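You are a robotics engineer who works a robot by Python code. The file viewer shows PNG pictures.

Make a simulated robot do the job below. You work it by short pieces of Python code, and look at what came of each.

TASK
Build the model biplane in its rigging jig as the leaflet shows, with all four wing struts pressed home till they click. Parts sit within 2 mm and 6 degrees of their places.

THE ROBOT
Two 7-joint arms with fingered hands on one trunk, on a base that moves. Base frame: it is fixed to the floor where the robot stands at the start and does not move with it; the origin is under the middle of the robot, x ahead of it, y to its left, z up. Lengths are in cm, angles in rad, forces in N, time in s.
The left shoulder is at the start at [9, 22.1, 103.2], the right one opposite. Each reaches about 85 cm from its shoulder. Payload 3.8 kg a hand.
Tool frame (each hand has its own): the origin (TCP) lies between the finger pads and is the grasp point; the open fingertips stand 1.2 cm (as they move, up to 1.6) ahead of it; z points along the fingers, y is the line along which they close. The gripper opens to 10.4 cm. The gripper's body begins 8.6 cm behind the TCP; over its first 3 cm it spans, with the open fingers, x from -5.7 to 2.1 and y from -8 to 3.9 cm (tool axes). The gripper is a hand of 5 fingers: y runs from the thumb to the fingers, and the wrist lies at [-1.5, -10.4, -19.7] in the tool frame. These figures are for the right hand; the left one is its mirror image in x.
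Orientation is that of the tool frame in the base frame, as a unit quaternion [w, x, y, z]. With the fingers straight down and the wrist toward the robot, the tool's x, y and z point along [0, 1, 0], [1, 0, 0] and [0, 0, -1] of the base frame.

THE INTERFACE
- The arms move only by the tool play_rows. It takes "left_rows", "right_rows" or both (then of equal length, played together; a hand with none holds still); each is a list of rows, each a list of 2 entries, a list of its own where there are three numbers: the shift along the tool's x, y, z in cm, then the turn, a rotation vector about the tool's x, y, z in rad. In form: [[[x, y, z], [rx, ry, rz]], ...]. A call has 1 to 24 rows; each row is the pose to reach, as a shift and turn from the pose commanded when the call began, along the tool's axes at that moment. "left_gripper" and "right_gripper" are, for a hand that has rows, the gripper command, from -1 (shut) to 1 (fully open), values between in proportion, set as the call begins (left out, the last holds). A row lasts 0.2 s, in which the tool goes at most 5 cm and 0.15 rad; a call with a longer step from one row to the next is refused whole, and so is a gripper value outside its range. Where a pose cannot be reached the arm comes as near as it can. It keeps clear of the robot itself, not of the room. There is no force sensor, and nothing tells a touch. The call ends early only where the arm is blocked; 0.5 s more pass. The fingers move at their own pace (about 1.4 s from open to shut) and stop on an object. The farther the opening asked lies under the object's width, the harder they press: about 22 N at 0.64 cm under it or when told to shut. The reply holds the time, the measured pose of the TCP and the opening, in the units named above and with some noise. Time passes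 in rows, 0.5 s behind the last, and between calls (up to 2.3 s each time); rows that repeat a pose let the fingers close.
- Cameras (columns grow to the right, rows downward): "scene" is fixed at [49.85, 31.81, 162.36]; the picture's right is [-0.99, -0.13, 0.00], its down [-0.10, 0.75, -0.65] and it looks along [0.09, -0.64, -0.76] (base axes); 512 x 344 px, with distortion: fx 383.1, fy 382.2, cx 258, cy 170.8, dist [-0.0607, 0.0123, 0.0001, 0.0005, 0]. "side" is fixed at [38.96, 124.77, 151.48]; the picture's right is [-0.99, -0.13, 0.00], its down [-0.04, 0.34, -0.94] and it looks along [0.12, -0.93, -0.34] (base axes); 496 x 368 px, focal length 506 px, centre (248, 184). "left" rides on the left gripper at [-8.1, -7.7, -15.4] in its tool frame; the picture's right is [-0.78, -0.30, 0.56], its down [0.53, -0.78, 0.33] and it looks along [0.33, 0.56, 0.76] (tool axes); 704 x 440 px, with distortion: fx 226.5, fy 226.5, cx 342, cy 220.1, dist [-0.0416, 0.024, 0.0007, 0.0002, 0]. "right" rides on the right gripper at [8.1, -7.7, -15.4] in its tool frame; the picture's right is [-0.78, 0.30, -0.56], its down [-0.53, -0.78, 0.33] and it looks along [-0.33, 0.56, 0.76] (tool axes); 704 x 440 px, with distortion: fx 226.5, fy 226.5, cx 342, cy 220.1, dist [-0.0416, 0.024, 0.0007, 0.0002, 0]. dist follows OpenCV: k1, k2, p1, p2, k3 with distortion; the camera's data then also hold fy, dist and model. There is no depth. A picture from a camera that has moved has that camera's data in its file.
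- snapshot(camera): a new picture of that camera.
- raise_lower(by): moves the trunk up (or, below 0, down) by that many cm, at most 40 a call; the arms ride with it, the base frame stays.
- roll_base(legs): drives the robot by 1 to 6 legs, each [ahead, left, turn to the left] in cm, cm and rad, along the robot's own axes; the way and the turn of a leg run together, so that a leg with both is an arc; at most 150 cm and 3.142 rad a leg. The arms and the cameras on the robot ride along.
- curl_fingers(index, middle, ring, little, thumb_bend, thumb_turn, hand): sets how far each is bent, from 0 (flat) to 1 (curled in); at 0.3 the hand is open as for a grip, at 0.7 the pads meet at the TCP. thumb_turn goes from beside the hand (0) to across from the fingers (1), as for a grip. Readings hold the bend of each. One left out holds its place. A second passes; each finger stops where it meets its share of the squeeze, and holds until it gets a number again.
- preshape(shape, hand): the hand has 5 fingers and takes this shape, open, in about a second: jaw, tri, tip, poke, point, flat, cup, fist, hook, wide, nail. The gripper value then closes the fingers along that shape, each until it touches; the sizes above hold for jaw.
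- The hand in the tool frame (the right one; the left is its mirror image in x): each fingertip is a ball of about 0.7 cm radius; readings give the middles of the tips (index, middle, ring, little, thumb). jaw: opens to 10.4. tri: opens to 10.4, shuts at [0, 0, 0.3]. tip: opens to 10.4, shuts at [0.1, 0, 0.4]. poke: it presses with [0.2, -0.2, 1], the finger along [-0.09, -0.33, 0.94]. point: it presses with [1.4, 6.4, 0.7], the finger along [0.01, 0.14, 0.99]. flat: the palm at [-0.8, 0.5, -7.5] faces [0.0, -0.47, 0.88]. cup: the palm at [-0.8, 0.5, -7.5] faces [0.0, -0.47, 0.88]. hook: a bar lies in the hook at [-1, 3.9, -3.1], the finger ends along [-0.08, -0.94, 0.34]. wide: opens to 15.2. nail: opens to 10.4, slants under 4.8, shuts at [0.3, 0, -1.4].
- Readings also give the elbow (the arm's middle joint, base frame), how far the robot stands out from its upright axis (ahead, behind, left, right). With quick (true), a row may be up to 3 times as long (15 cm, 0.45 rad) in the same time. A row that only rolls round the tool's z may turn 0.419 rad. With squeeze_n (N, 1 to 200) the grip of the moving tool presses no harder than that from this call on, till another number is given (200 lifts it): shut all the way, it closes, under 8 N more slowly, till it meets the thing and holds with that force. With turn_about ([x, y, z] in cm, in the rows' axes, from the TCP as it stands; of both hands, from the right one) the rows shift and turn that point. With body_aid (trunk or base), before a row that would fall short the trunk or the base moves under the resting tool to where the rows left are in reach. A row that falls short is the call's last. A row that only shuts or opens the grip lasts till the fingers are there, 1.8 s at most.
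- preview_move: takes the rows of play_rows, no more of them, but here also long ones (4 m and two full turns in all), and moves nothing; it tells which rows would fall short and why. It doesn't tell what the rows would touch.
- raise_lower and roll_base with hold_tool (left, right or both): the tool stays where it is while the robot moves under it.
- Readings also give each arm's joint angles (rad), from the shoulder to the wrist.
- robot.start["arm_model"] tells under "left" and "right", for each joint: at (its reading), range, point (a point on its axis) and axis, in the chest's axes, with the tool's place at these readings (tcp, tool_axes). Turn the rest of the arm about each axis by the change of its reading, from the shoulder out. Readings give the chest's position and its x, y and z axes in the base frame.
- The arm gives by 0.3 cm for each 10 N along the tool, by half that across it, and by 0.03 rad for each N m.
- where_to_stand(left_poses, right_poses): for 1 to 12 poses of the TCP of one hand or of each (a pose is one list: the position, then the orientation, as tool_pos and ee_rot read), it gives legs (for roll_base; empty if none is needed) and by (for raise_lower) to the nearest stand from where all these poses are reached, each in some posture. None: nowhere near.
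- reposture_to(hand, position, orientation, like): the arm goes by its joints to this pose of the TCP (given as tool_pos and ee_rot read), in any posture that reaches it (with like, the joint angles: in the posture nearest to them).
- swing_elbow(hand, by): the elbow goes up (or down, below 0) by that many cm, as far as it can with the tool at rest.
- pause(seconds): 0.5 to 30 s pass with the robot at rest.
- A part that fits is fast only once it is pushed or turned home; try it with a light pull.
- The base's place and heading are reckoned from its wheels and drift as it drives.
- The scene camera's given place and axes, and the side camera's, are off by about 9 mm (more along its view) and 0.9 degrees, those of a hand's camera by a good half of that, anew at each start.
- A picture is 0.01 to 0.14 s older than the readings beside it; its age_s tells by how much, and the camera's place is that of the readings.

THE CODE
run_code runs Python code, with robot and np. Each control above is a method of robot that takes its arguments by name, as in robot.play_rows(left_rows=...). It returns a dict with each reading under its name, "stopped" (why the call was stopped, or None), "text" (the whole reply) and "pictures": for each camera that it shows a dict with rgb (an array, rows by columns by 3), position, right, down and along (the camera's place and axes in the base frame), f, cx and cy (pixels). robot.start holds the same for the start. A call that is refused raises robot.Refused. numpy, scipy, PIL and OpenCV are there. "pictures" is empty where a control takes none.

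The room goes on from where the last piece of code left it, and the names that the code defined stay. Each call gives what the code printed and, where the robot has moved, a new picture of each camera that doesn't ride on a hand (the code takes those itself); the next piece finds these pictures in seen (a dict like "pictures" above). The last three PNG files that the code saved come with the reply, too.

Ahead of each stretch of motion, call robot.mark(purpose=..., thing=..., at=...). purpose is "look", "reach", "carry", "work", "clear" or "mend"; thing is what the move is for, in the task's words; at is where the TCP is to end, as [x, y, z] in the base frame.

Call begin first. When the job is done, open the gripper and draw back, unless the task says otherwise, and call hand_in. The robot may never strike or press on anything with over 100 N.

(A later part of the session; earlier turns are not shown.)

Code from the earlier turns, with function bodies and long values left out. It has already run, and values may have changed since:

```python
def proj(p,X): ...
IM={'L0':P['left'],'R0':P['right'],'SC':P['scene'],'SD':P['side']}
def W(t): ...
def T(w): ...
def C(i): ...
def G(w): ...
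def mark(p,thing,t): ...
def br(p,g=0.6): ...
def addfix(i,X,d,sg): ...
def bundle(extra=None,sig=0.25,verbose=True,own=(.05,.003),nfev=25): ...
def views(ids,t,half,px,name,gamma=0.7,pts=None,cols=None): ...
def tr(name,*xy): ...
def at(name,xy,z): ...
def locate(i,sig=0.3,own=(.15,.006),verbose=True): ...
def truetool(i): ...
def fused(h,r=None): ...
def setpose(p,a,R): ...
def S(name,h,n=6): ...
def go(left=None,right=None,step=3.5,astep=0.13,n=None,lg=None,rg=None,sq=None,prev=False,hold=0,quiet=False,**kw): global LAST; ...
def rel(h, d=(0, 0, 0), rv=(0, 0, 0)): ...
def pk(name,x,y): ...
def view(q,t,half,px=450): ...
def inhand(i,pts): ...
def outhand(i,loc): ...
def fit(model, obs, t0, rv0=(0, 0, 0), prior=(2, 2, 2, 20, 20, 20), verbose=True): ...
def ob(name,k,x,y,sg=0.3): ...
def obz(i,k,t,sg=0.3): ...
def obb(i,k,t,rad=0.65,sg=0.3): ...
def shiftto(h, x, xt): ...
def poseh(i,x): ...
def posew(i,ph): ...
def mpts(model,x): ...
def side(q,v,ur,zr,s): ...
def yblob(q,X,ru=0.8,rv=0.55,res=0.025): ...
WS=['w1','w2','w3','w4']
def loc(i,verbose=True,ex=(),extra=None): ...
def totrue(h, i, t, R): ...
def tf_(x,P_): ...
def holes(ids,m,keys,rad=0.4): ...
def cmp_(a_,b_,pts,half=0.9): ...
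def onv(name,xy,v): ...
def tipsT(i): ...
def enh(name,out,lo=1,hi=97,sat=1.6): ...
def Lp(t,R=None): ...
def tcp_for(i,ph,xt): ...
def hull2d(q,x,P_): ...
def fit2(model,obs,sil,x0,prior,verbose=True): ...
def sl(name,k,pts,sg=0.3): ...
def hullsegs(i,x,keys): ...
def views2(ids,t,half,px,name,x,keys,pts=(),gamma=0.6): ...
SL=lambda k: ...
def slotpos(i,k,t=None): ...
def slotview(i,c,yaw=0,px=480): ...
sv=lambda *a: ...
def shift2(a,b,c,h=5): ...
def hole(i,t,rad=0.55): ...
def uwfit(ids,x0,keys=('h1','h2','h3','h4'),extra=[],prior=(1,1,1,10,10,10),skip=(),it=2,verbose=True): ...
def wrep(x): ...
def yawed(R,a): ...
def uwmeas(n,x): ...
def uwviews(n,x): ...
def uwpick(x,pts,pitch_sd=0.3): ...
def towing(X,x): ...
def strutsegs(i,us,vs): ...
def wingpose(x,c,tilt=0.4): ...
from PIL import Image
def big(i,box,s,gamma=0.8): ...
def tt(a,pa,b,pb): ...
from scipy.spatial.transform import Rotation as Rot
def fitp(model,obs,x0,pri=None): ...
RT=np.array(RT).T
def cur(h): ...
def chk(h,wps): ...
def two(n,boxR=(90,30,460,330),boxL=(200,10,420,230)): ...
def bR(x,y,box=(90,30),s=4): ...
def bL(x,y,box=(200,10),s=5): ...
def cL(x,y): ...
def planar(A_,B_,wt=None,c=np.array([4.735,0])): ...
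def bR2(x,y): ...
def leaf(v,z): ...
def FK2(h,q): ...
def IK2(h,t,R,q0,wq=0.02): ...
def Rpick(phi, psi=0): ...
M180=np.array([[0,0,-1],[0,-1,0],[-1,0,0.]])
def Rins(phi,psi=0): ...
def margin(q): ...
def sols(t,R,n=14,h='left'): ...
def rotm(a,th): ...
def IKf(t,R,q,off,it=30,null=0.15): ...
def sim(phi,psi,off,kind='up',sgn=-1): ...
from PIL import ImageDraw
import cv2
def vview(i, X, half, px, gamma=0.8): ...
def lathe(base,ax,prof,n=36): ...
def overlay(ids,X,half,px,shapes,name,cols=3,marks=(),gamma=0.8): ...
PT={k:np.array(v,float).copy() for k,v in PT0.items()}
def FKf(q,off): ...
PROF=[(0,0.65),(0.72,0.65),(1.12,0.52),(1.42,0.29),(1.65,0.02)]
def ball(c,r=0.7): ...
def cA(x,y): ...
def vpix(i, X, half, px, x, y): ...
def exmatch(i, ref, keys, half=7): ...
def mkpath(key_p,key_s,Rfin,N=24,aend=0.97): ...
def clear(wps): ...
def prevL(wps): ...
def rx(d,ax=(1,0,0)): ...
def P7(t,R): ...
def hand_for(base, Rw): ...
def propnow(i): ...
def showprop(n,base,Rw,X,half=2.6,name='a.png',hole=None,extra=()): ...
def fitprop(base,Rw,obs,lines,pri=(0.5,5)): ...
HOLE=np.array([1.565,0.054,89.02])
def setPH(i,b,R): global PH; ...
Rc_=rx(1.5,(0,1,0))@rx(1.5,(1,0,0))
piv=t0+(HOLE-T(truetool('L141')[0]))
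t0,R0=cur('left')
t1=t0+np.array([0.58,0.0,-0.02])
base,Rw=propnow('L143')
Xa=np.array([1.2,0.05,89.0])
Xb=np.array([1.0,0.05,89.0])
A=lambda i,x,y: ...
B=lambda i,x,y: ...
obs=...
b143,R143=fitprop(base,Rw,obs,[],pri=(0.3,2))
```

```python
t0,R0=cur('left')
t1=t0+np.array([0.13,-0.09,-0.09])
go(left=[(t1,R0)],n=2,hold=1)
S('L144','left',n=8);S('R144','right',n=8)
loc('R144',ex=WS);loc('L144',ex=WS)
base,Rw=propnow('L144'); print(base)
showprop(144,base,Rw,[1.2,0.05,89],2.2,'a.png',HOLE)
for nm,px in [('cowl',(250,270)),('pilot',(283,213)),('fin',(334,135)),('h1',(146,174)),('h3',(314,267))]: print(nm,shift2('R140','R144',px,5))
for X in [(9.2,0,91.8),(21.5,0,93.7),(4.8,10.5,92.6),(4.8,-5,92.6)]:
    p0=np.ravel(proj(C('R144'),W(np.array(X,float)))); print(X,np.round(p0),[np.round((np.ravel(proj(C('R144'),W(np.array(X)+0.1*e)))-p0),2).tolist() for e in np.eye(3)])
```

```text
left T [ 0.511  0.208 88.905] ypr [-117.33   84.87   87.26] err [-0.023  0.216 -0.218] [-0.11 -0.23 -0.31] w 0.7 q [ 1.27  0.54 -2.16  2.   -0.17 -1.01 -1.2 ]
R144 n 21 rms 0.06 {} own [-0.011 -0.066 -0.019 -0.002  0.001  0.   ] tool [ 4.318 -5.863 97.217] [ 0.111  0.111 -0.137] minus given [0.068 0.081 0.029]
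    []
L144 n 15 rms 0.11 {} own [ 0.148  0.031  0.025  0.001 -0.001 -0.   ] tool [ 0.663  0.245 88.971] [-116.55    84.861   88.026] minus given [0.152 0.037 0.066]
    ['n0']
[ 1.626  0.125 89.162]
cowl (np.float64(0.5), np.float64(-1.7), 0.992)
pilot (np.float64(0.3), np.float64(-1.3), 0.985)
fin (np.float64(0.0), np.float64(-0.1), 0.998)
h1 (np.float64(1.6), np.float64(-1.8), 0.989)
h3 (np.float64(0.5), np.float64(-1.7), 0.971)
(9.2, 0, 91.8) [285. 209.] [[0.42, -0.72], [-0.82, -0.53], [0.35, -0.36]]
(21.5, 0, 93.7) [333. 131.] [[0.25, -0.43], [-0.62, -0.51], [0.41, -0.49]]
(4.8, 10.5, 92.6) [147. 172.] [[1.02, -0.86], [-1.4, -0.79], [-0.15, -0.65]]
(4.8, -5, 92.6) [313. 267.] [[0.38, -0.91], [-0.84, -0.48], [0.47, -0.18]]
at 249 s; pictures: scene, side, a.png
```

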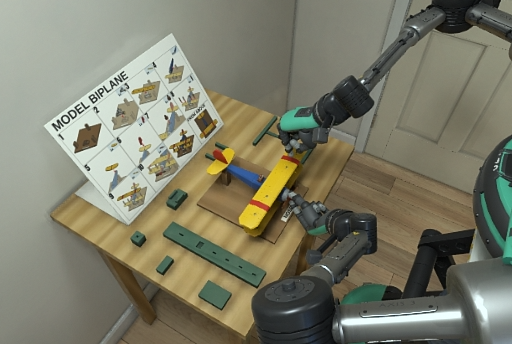

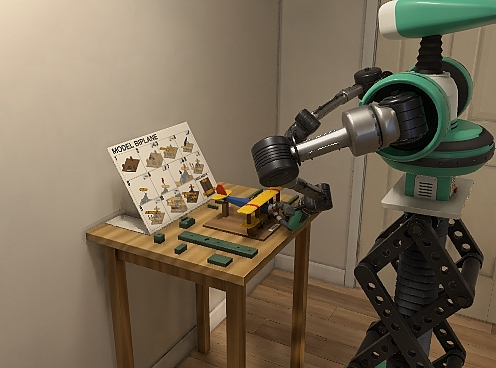

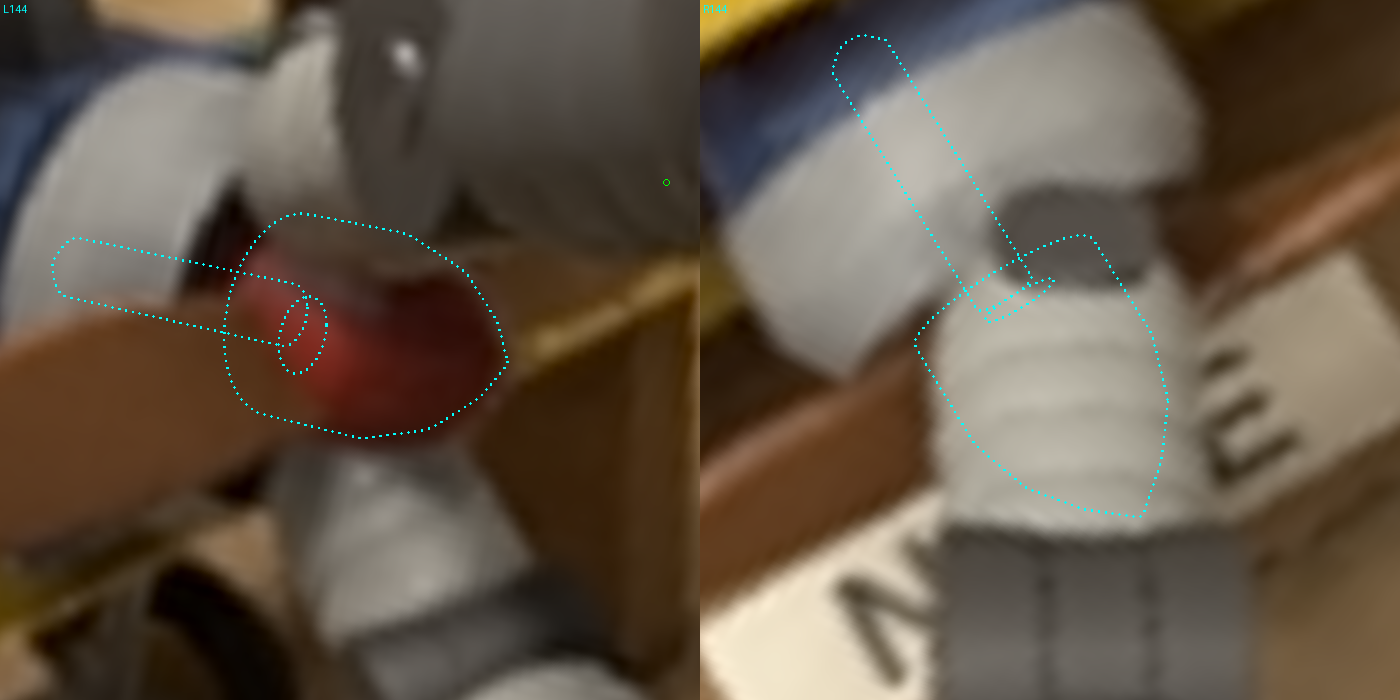

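```python
t0,R0=cur('left')
go(left=[(t0+np.array([-0.05,-0.08,-0.16]),R0)],n=1,hold=1)
S('L145','left',n=8);S('R145','right',n=8)
loc('R145',ex=WS);loc('L145',ex=WS)
base,Rw=propnow('L145'); print(base)
showprop(145,base,Rw,[1.0,0.05,89],5.0,'b.png')
for nm,px in [('cowl',(250,270)),('pilot',(283,213)),('fin',(334,135)),('h1',(146,174)),('h3',(314,267))]: print(nm,shift2('R140','R145',px,5))
```

```text
left T [ 0.459  0.171 88.807] ypr [-116.28   84.85   88.24] err [-0.026  0.259 -0.156] [-0.16 -0.3  -0.23] w 0.68 q [ 1.27  0.54 -2.16  1.99 -0.18 -1.02 -1.2 ]
R145 n 21 rms 0.06 {} own [-0.008 -0.05   0.008 -0.001  0.001  0.   ] tool [ 4.3   -5.824 97.263] [ 0.075  0.152 -0.163] minus given [0.053 0.051 0.002]
    []
L145 n 15 rms 0.11 {} own [ 0.089  0.029  0.065  0.001  0.001 -0.001] tool [ 0.559  0.141 88.83 ] [-115.805   84.854   88.786] minus given [ 0.1   -0.03   0.023]
    ['n0']
[ 1.521  0.021 89.022]
cowl (np.float64(1.0), np.float64(-0.3), 0.996)
pilot (np.float64(0.0), np.float64(-0.4), 0.992)
fin (np.float64(-0.7), np.float64(-1.1), 0.988)
h1 (np.float64(0.0), np.float64(0.4), 0.989)
h3 (np.float64(0.1), np.float64(-0.4), 0.98)
at 250 s; pictures: scene, side, b.png
```

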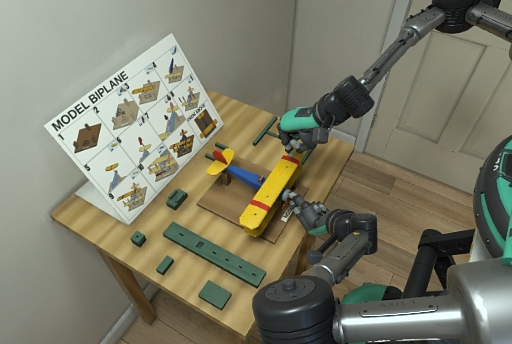

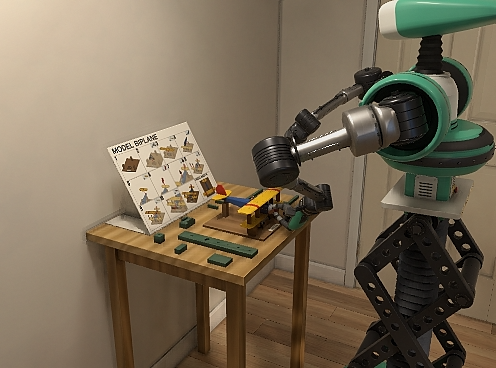

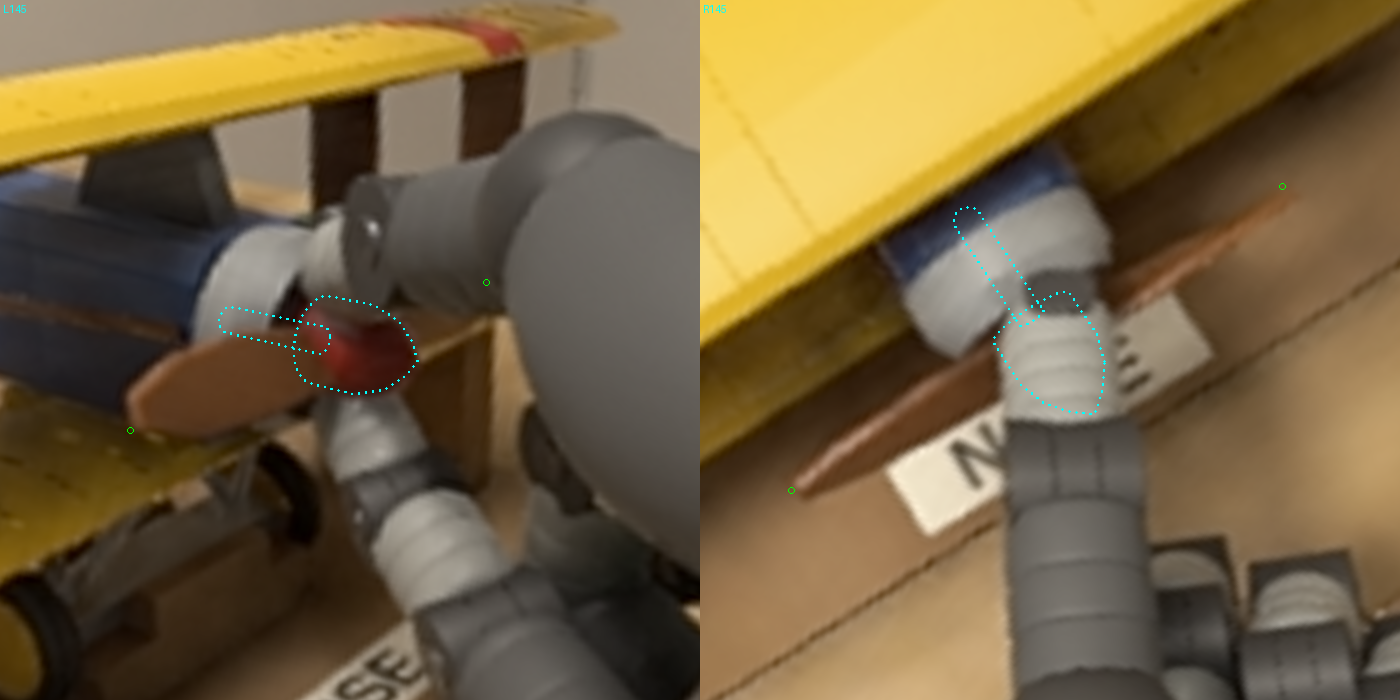

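```python
obs=[('L145',(0,0,1.62),B('L145',419,358),.5),('L145',(0,-4.16,.33),B('L145',133,407),.6),('R145',(0,-4.16,.33),B('R145',103,493),.5),('R145',(0,4.16,.33),B('R145',592,197),.5)]
b145,R145=fitprop(base,Rw,obs,[],pri=(0.1,4))
print(IM['L145']['tips'][[0,4]],IM['L144']['tips'][[0,4]],IM['L143']['tips'][[0,4]])
```

```text
res [-0.9  0.2 -1.5 -0.1 -0.2 -2.3 -0.3 -0.8]
base [ 1.448 -0.037 89.069] tip [ 3.348 -0.048 89.021] rot vs nominal (u,v,z) deg [ 4.6  1.4 -0.4] sd [0.03 0.03 0.06 0.83 2.34 0.45]
[[-0.17  0.88  0.34]
 [ 0.03 -1.51  0.31]] [[-0.07  0.89  0.56]
 [ 0.02 -1.38  0.27]] [[-0.07  0.89  0.56]
 [-0.08 -1.44  0.28]]
at 250 s; pictures: none, as the robot has not moved
```

```python
setPH('L145',b145,R145)
t0,R0=cur('left')
piv=t0+(b145-T(truetool('L145')[0]))
Rc_=rx(-4.4)
t1=piv+Rc_@(t0-piv)+np.array([0.0,0.03,0.0])
chk('left',[(t1,Rc_@R0)])
mark('work','propeller: level its blades',t1)
go(left=[(t1,Rc_@R0)],n=2,hold=1)
S('L146','left',n=8);S('R146','right',n=8)
loc('R146',ex=WS);loc('L146',ex=WS)
base,Rw=propnow('L146'); print(base,np.round(np.degrees(Rot.from_matrix(Rw@M180.T).as_rotvec()),1))
showprop(146,base,Rw,[1.0,0.05,89],5.0,'b.png')
for nm,px in [('cowl',(250,270)),('pilot',(283,213)),('fin',(334,135)),('h1',(146,174)),('h3',(314,267))]: print(nm,shift2('R140','R146',px,5))
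```

```text
d [-0.    0.01 -0.01] rot(T) deg [-4.4 -0.  -0. ]
left T [ 0.451  0.15  88.782] ypr [-105.95   80.82   98.77] err [-0.033  0.227 -0.169] [ 0.02 -0.1  -0.34] w 0.84 q [ 1.24  0.57 -2.15  1.98 -0.26 -0.96 -1.13]
R146 n 21 rms 0.06 {} own [-0.004 -0.048  0.007 -0.001  0.001  0.   ] tool [ 4.295 -5.839 97.262] [ 0.066  0.152 -0.156] minus given [0.052 0.047 0.003]
    []
L146 n 13 rms 0.11 {} own [ 0.112  0.022  0.051  0.002  0.    -0.001] tool [ 0.57   0.142 88.836] [-105.311   80.764   99.469] minus given [ 0.119 -0.008  0.054]
    ['n0']
[ 1.46  -0.019 89.085] [ 0.3  1.6 -0.6]
cowl (np.float64(0.2), np.float64(-0.8), 0.994)
pilot (np.float64(-0.3), np.float64(-0.8), 0.988)
fin (np.float64(-0.9), np.float64(-1.2), 0.98)
h1 (np.float64(-0.1), np.float64(-0.4), 0.988)
h3 (np.float64(-0.2), np.float64(-0.6), 0.971)
at 251 s; pictures: scene, side, b.png
```

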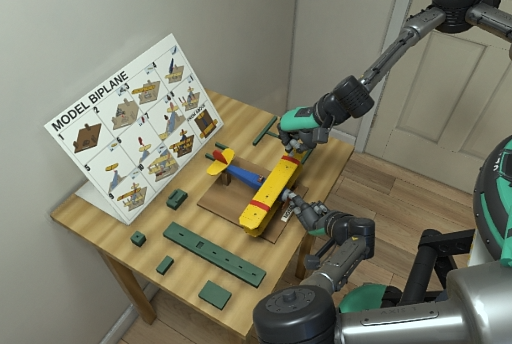

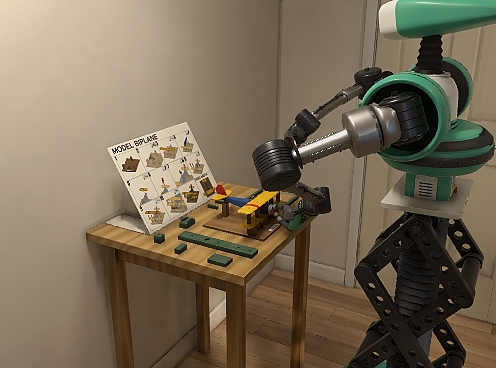

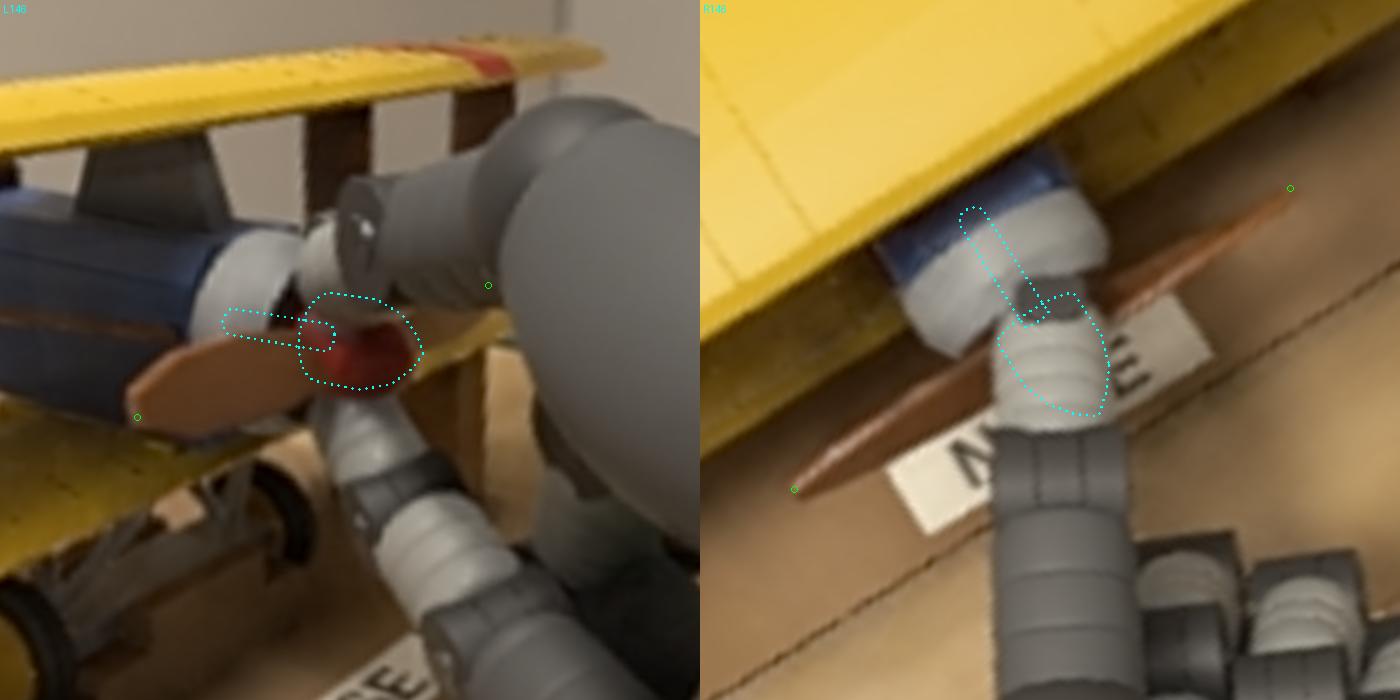

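```python
t0,R0=cur('left')
mark('clear','propeller',t0)
go(left=[(t0,R0)],n=1,hold=1,lg=G(3.2))
S('L147','left',n=8);S('R147','right',n=8)
loc('R147',ex=WS);loc('L147',ex=WS)
bN=np.array([1.58,0.03,89.0])
showprop(147,bN,M180,[1.0,0.05,89],5.0,'b.png')
showprop(147,bN,M180,[1.2,0.05,89],2.2,'a.png')
for nm,px in [('cowl',(250,270)),('pilot',(283,213)),('fin',(334,135)),('h1',(146,174)),('h3',(314,267))]: print(nm,shift2('R140','R147',px,5))
```

```text
left T [ 0.51   0.141 88.763] ypr [-105.72   80.83   99.03] err [ 0.026  0.218 -0.187] [ 0.02 -0.14 -0.36] w 3.19 q [ 1.24  0.57 -2.15  1.98 -0.26 -0.96 -1.13]
R147 n 21 rms 0.06 {} own [-0.006 -0.047  0.001 -0.001  0.001  0.   ] tool [ 4.335 -5.838 97.256] [ 0.077  0.186 -0.151] minus given [0.051 0.047 0.01 ]
    []
L147 n 13 rms 0.10 {} own [ 0.154  0.014  0.05   0.001 -0.    -0.   ] tool [ 0.672  0.175 88.794] [-105.414   80.823   99.335] minus given [0.162 0.034 0.03 ]
    ['n0']
cowl (np.float64(3.0), np.float64(0.7), 0.924)
pilot (np.float64(-0.5), np.float64(-0.3), 0.985)
fin (np.float64(-0.5), np.float64(-0.8), 0.989)
h1 (np.float64(-0.6), np.float64(0.4), 0.972)
h3 (np.float64(-0.2), np.float64(0.1), 0.983)
at 252 s; pictures: scene, side, b.png, a.png
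```

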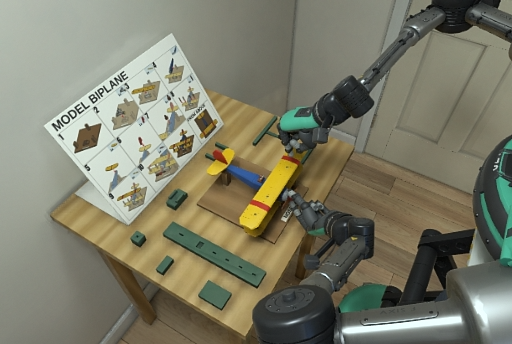

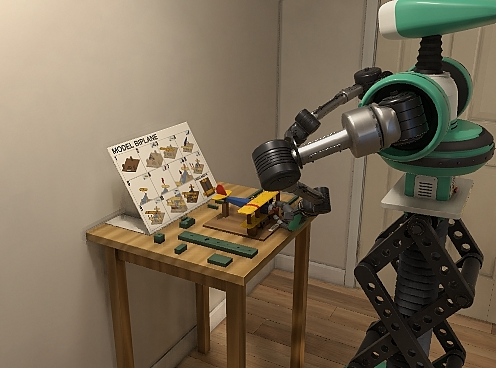

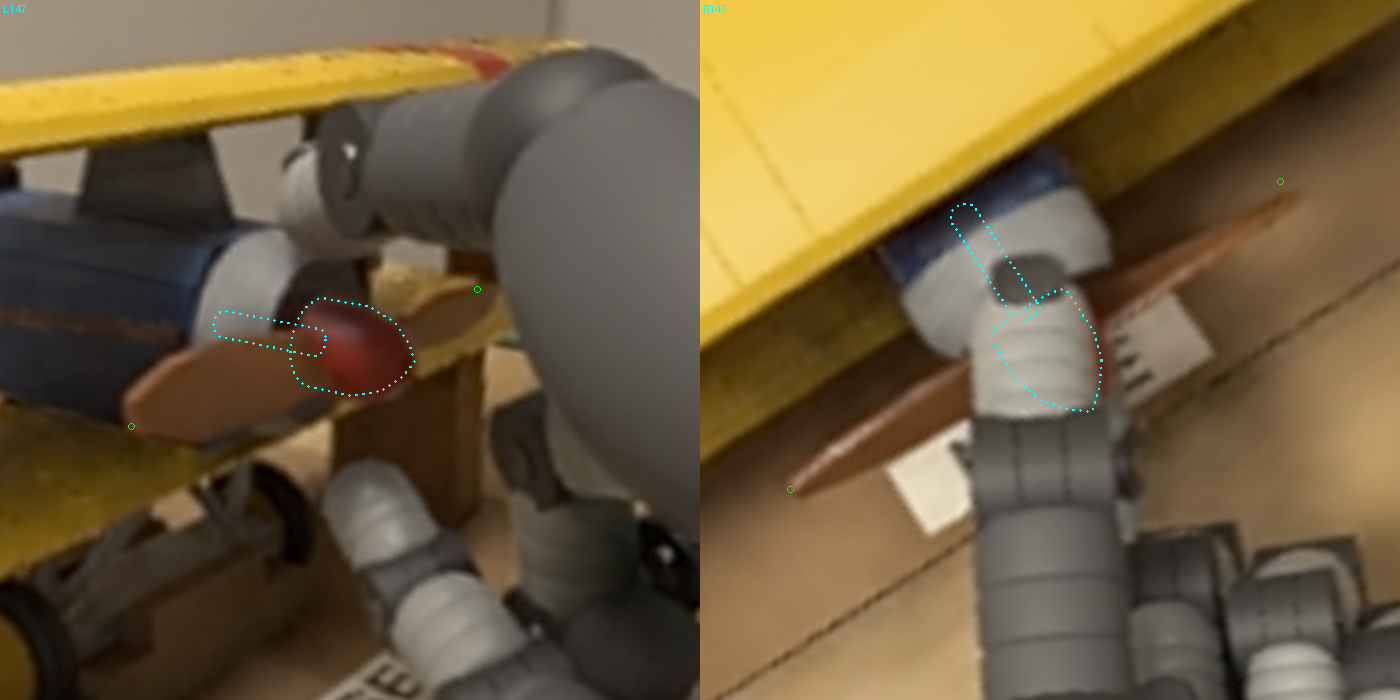

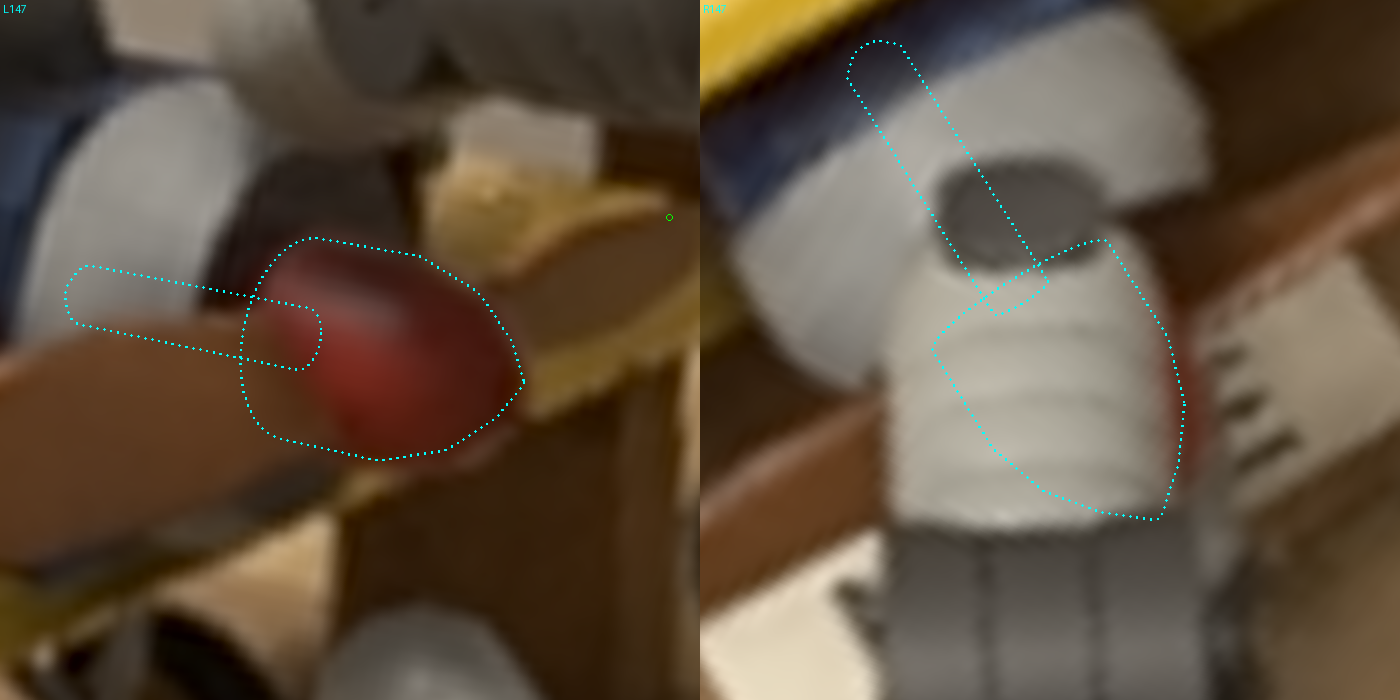

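```python
t0,R0=cur('left')
wps=[(t0+np.array([-2.0,0.4,0]),R0),(t0+np.array([-4.2,1.5,0.2]),R0)]
print(prevL(wps))
mark('clear','propeller',wps[-1][0])
go(left=wps,step=1.2,hold=1)
S('L148','left',n=12);S('R148','right',n=12)
loc('R148',ex=WS);loc('L148',ex=WS)
COWL=[(0,1.18),(0.45,1.48),(1.15,1.5)]
def shown(n,bN,Rw,hole,X,half,name):
    shp=[lathe(bN,Rw[:,2],PROF),lathe(np.array(hole),[1,0,0],[(0,1.18),(0.001,1.18)])]
    overlay(['L%s'%n,'R%s'%n],X,half,700,shp,name,cols=2,marks=[bN+Rw@np.array(v) for v in [(0,4.16,.33),(0,-4.16,.33)]])
shown(148,bN,M180,HOLE,[1.2,0.05,89],2.2,'a.png')
shown(148,bN,M180,HOLE,[1.0,0.05,89],5.0,'b.png')
overlay(['L148','R148'],[1.2,0.05,89],2.2,700,[],'c.png',cols=2,gamma=0.6)
```

```text
every row is in reach
left T [-3.698  1.566 88.935] ypr [-105.64   80.81   99.01] err [ 0.018  0.143 -0.215] [ 0.   -0.13 -0.28] w 3.15 q [ 1.22  0.62 -2.2   2.11 -0.34 -1.06 -1.12]
R148 n 22 rms 0.08 {} own [-0.067 -0.069  0.012 -0.001  0.001  0.   ] tool [ 4.371 -5.833 97.234] [ 0.039  0.178 -0.152] minus given [ 0.044  0.102 -0.03 ]
    ['n0']
L148 n 15 rms 0.11 {} own [ 0.111 -0.005  0.051  0.001  0.001 -0.001] tool [-3.592  1.575 88.938] [-105.435   80.813   99.298] minus given [0.106 0.009 0.003]
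    ['n0']
at 254 s; pictures: scene, side, a.png, b.png, c.png
```

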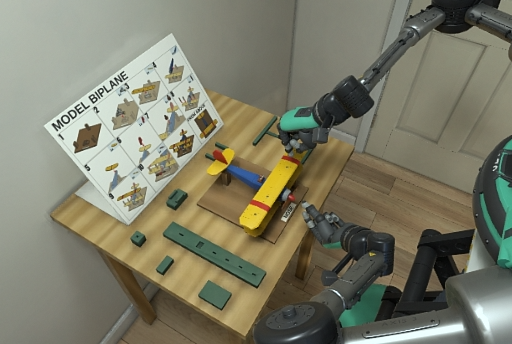

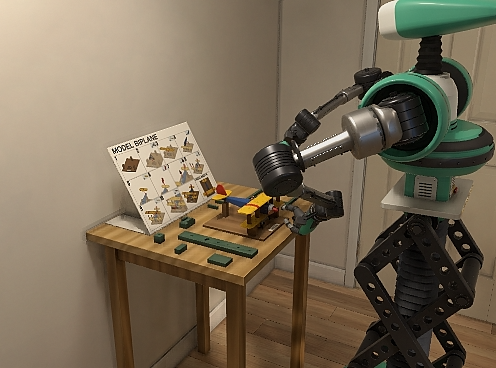

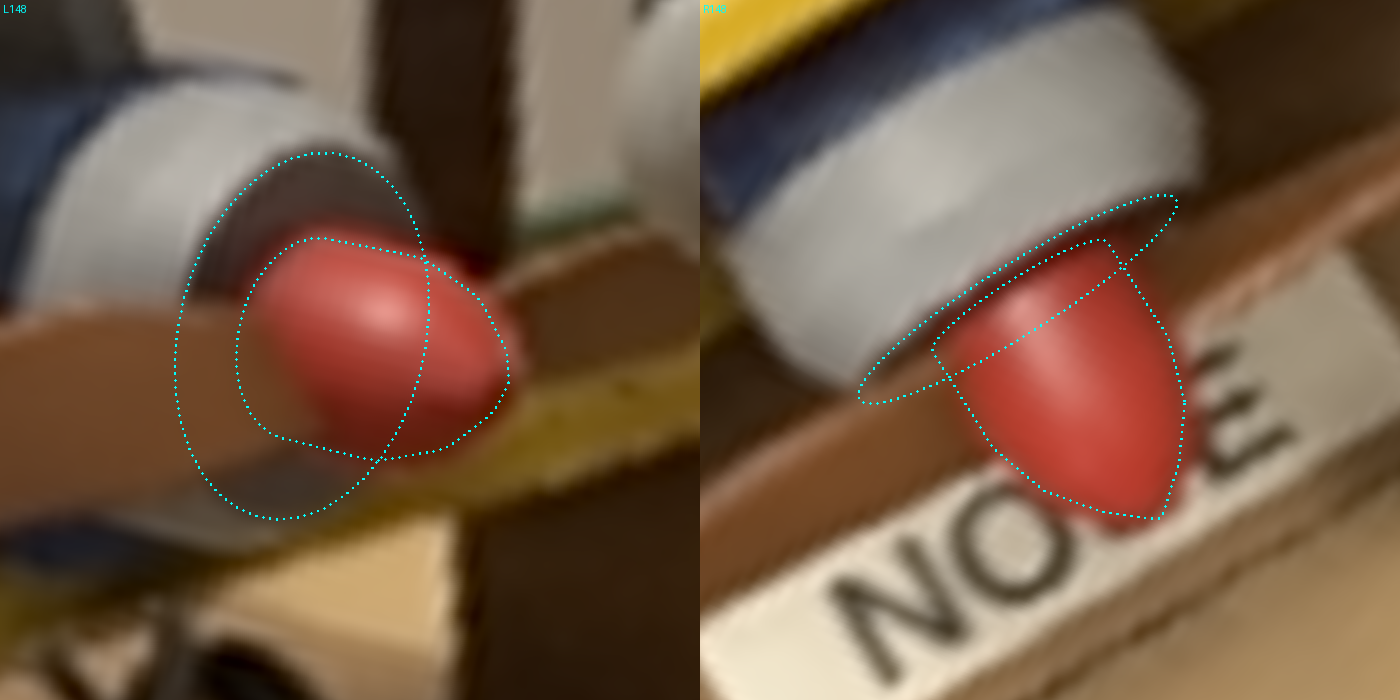

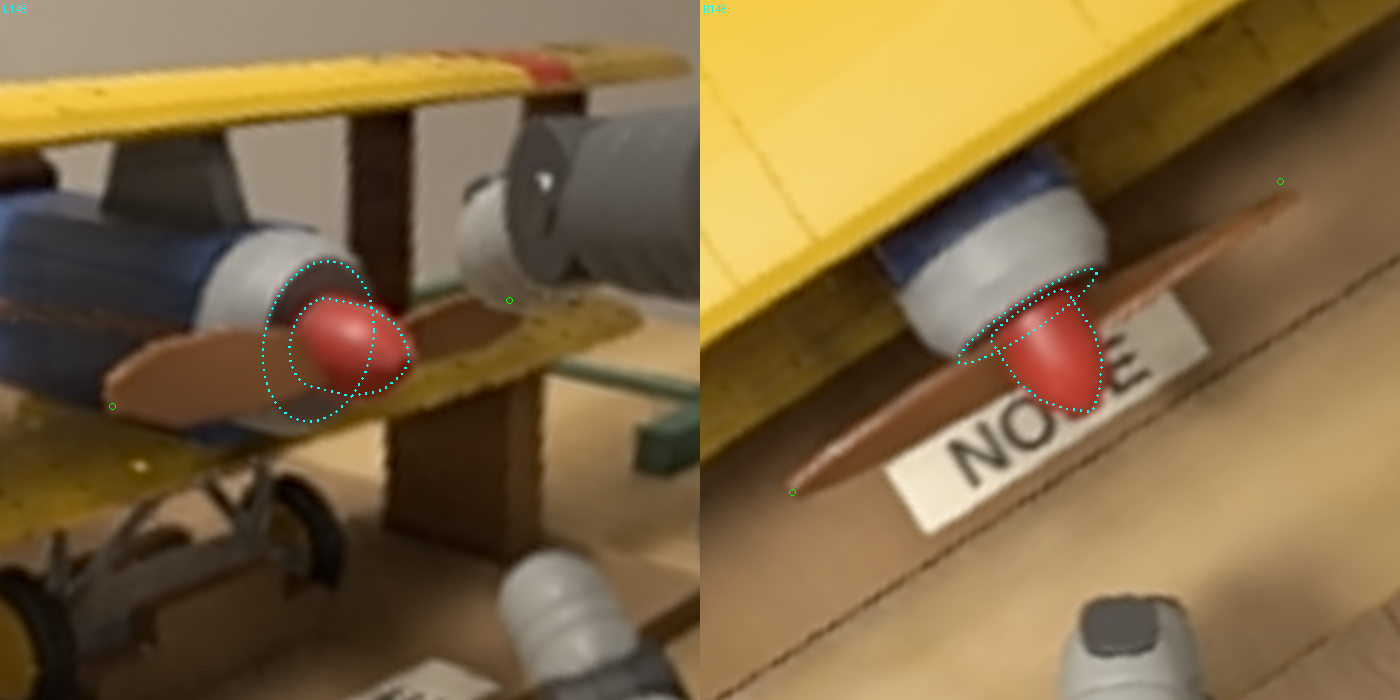

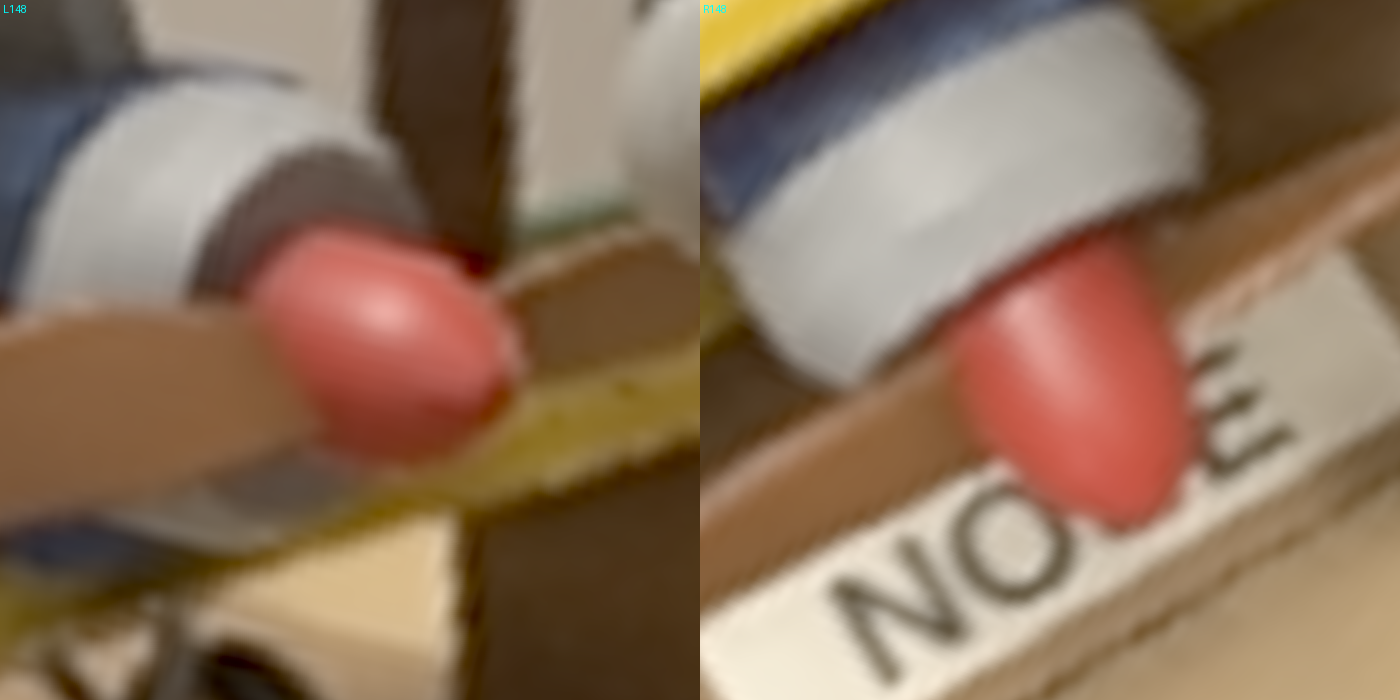

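```python
Xb=np.array([1.0,0.05,89.0])
obs=[('L148',(0,0,1.62),B('L148',413,357),.6),('R148',(0,0,1.62),B('R148',380,414),1.2),('L148',(0,-4.16,.33),B('L148',111,393),.6),('R148',(0,-4.16,.33),B('R148',93,494),.5),('R148',(0,4.16,.33),B('R148',593,196),.5)]
bF,RF=fitprop(np.array([1.55,0.02,89.0]),M180,obs,[],pri=(0.06,4))
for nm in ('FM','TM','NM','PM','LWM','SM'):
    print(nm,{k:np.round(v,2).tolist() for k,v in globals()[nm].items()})
def orth(i,z,ur,vr,s):
    us=np.arange(ur[1],ur[0],-1/s); vs=np.arange(vr[1],vr[0],-1/s)
    P=np.stack(np.broadcast_arrays(us[:,None],vs[None,:],z),-1).reshape(-1,3)
    uv=np.asarray(proj(C(i),P@RT.T+W(np.zeros(3)))).reshape(len(us),len(vs),2).astype(np.float32)
    im=cv2.remap(IM[i]['rgb'].astype(np.float32),uv[...,0],uv[...,1],cv2.INTER_CUBIC)
    I=Image.fromarray(np.clip(im,0,255).astype(np.uint8)); D=ImageDraw.Draw(I)
    for u in range(int(np.ceil(ur[0])),int(ur[1])+1):
        D.text((2,(ur[1]-u)*s-5),str(u),fill=(0,255,255))
        for v in range(int(np.ceil(vr[0])),int(vr[1])+1):
            x,y=(vr[1]-v)*s,(ur[1]-u)*s; D.ellipse([x-1,y-1,x+1,y+1],fill=(0,255,255) if v else (255,0,255))
    D.text((30,3),i,fill=(0,255,255)); return np.array(I)
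Image.fromarray(np.hstack([orth(i,90.47,(7,25),(-5.5,5.5),42) for i in ('R107','R120','R148')])).save('a.png')
```

```text
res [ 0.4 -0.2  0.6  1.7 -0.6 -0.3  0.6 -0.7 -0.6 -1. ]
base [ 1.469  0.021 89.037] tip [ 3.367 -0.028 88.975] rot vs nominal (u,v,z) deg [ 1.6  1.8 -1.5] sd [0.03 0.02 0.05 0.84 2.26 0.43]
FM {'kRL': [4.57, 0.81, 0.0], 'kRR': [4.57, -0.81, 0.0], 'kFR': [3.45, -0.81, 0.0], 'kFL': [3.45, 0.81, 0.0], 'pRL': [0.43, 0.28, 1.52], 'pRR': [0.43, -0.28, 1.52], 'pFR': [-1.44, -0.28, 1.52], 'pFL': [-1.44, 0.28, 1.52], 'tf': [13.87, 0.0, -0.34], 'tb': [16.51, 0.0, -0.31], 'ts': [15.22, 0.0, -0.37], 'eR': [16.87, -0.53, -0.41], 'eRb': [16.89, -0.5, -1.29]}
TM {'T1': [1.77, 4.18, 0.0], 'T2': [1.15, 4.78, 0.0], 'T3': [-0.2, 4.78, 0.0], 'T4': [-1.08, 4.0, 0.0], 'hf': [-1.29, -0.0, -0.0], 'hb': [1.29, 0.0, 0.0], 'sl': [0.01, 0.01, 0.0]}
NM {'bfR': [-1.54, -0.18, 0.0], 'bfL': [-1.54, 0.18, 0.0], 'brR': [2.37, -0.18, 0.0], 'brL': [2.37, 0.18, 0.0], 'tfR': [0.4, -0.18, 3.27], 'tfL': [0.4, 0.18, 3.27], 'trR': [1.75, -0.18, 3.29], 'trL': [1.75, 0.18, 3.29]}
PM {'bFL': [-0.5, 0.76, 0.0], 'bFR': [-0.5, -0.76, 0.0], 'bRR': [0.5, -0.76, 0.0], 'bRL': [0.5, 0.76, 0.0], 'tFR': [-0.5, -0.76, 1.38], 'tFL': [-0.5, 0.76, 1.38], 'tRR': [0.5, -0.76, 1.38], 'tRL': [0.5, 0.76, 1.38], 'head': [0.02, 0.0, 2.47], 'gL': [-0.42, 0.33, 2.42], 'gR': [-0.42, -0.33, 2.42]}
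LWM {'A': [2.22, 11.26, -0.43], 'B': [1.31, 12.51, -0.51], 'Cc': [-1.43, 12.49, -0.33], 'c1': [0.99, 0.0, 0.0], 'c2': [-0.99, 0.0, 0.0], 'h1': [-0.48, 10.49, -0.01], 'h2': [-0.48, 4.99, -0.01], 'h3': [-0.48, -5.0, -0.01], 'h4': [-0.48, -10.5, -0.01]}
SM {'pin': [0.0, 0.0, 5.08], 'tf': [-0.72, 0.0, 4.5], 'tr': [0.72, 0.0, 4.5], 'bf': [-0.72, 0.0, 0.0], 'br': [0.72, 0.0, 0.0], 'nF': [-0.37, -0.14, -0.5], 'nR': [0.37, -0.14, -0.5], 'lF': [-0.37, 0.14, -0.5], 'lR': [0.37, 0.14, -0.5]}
at 254 s; pictures: a.png
```

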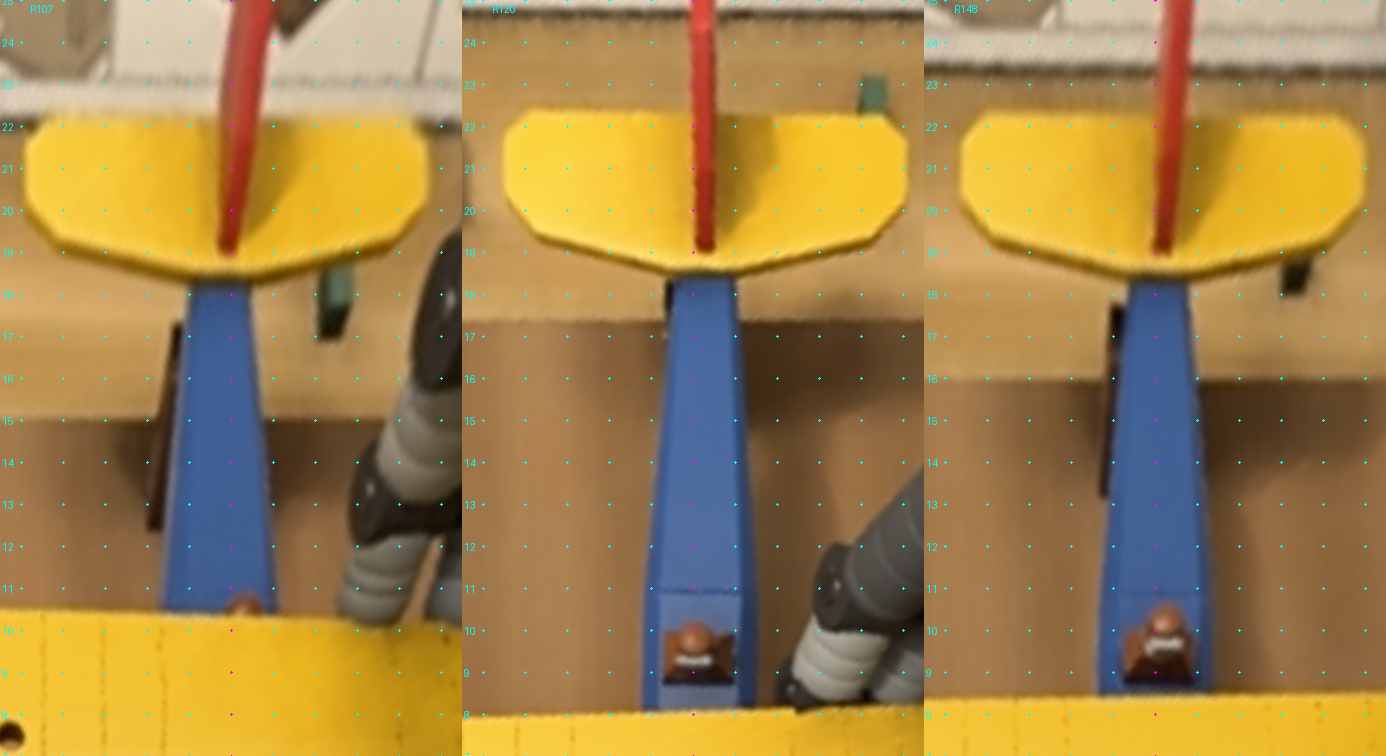

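```python
Image.fromarray(np.vstack([orth('R148',92.63,(2,8.5),(-12,15),52),orth('R130',92.63,(2,8.5),(-12,15),52)])).save('a.png')
Image.fromarray(np.hstack([orth(i,90.47,(17.5,23.5),(-5.5,5.5),64) for i in ('R148','R107')])).save('b.png')
overlay(['L148','L139'],[14,0,89],9,700,[],'c.png',cols=2,gamma=0.6)
for k in ('jFL','jFR','jNL','jNR','u1','u2','u3','u4','s1','s2','s3','s4','c1','c2'): print(k,np.round(T(PT[k]),2))
```

```text
jFL [22.47  9.42 82.82]
jFR [22.4  -9.41 82.84]
jNL [ 0.04  9.44 82.77]
jNR [ 0.09 -9.46 82.79]
u1 [  3.99 -26.26  83.87]
u2 [  9.49 -26.26  83.87]
u3 [ 19.48 -26.26  83.88]
u4 [ 24.99 -26.26  83.89]
s1 [ 0.06 19.04 88.47]
s2 [ 3.52 18.99 88.44]
s3 [ 7.   19.06 88.44]
s4 [10.54 19.11 88.42]
c1 [ 12.67 -17.12  83.93]
c2 [ 12.69 -19.08  83.89]
at 254 s; pictures: a.png, b.png, c.png
```

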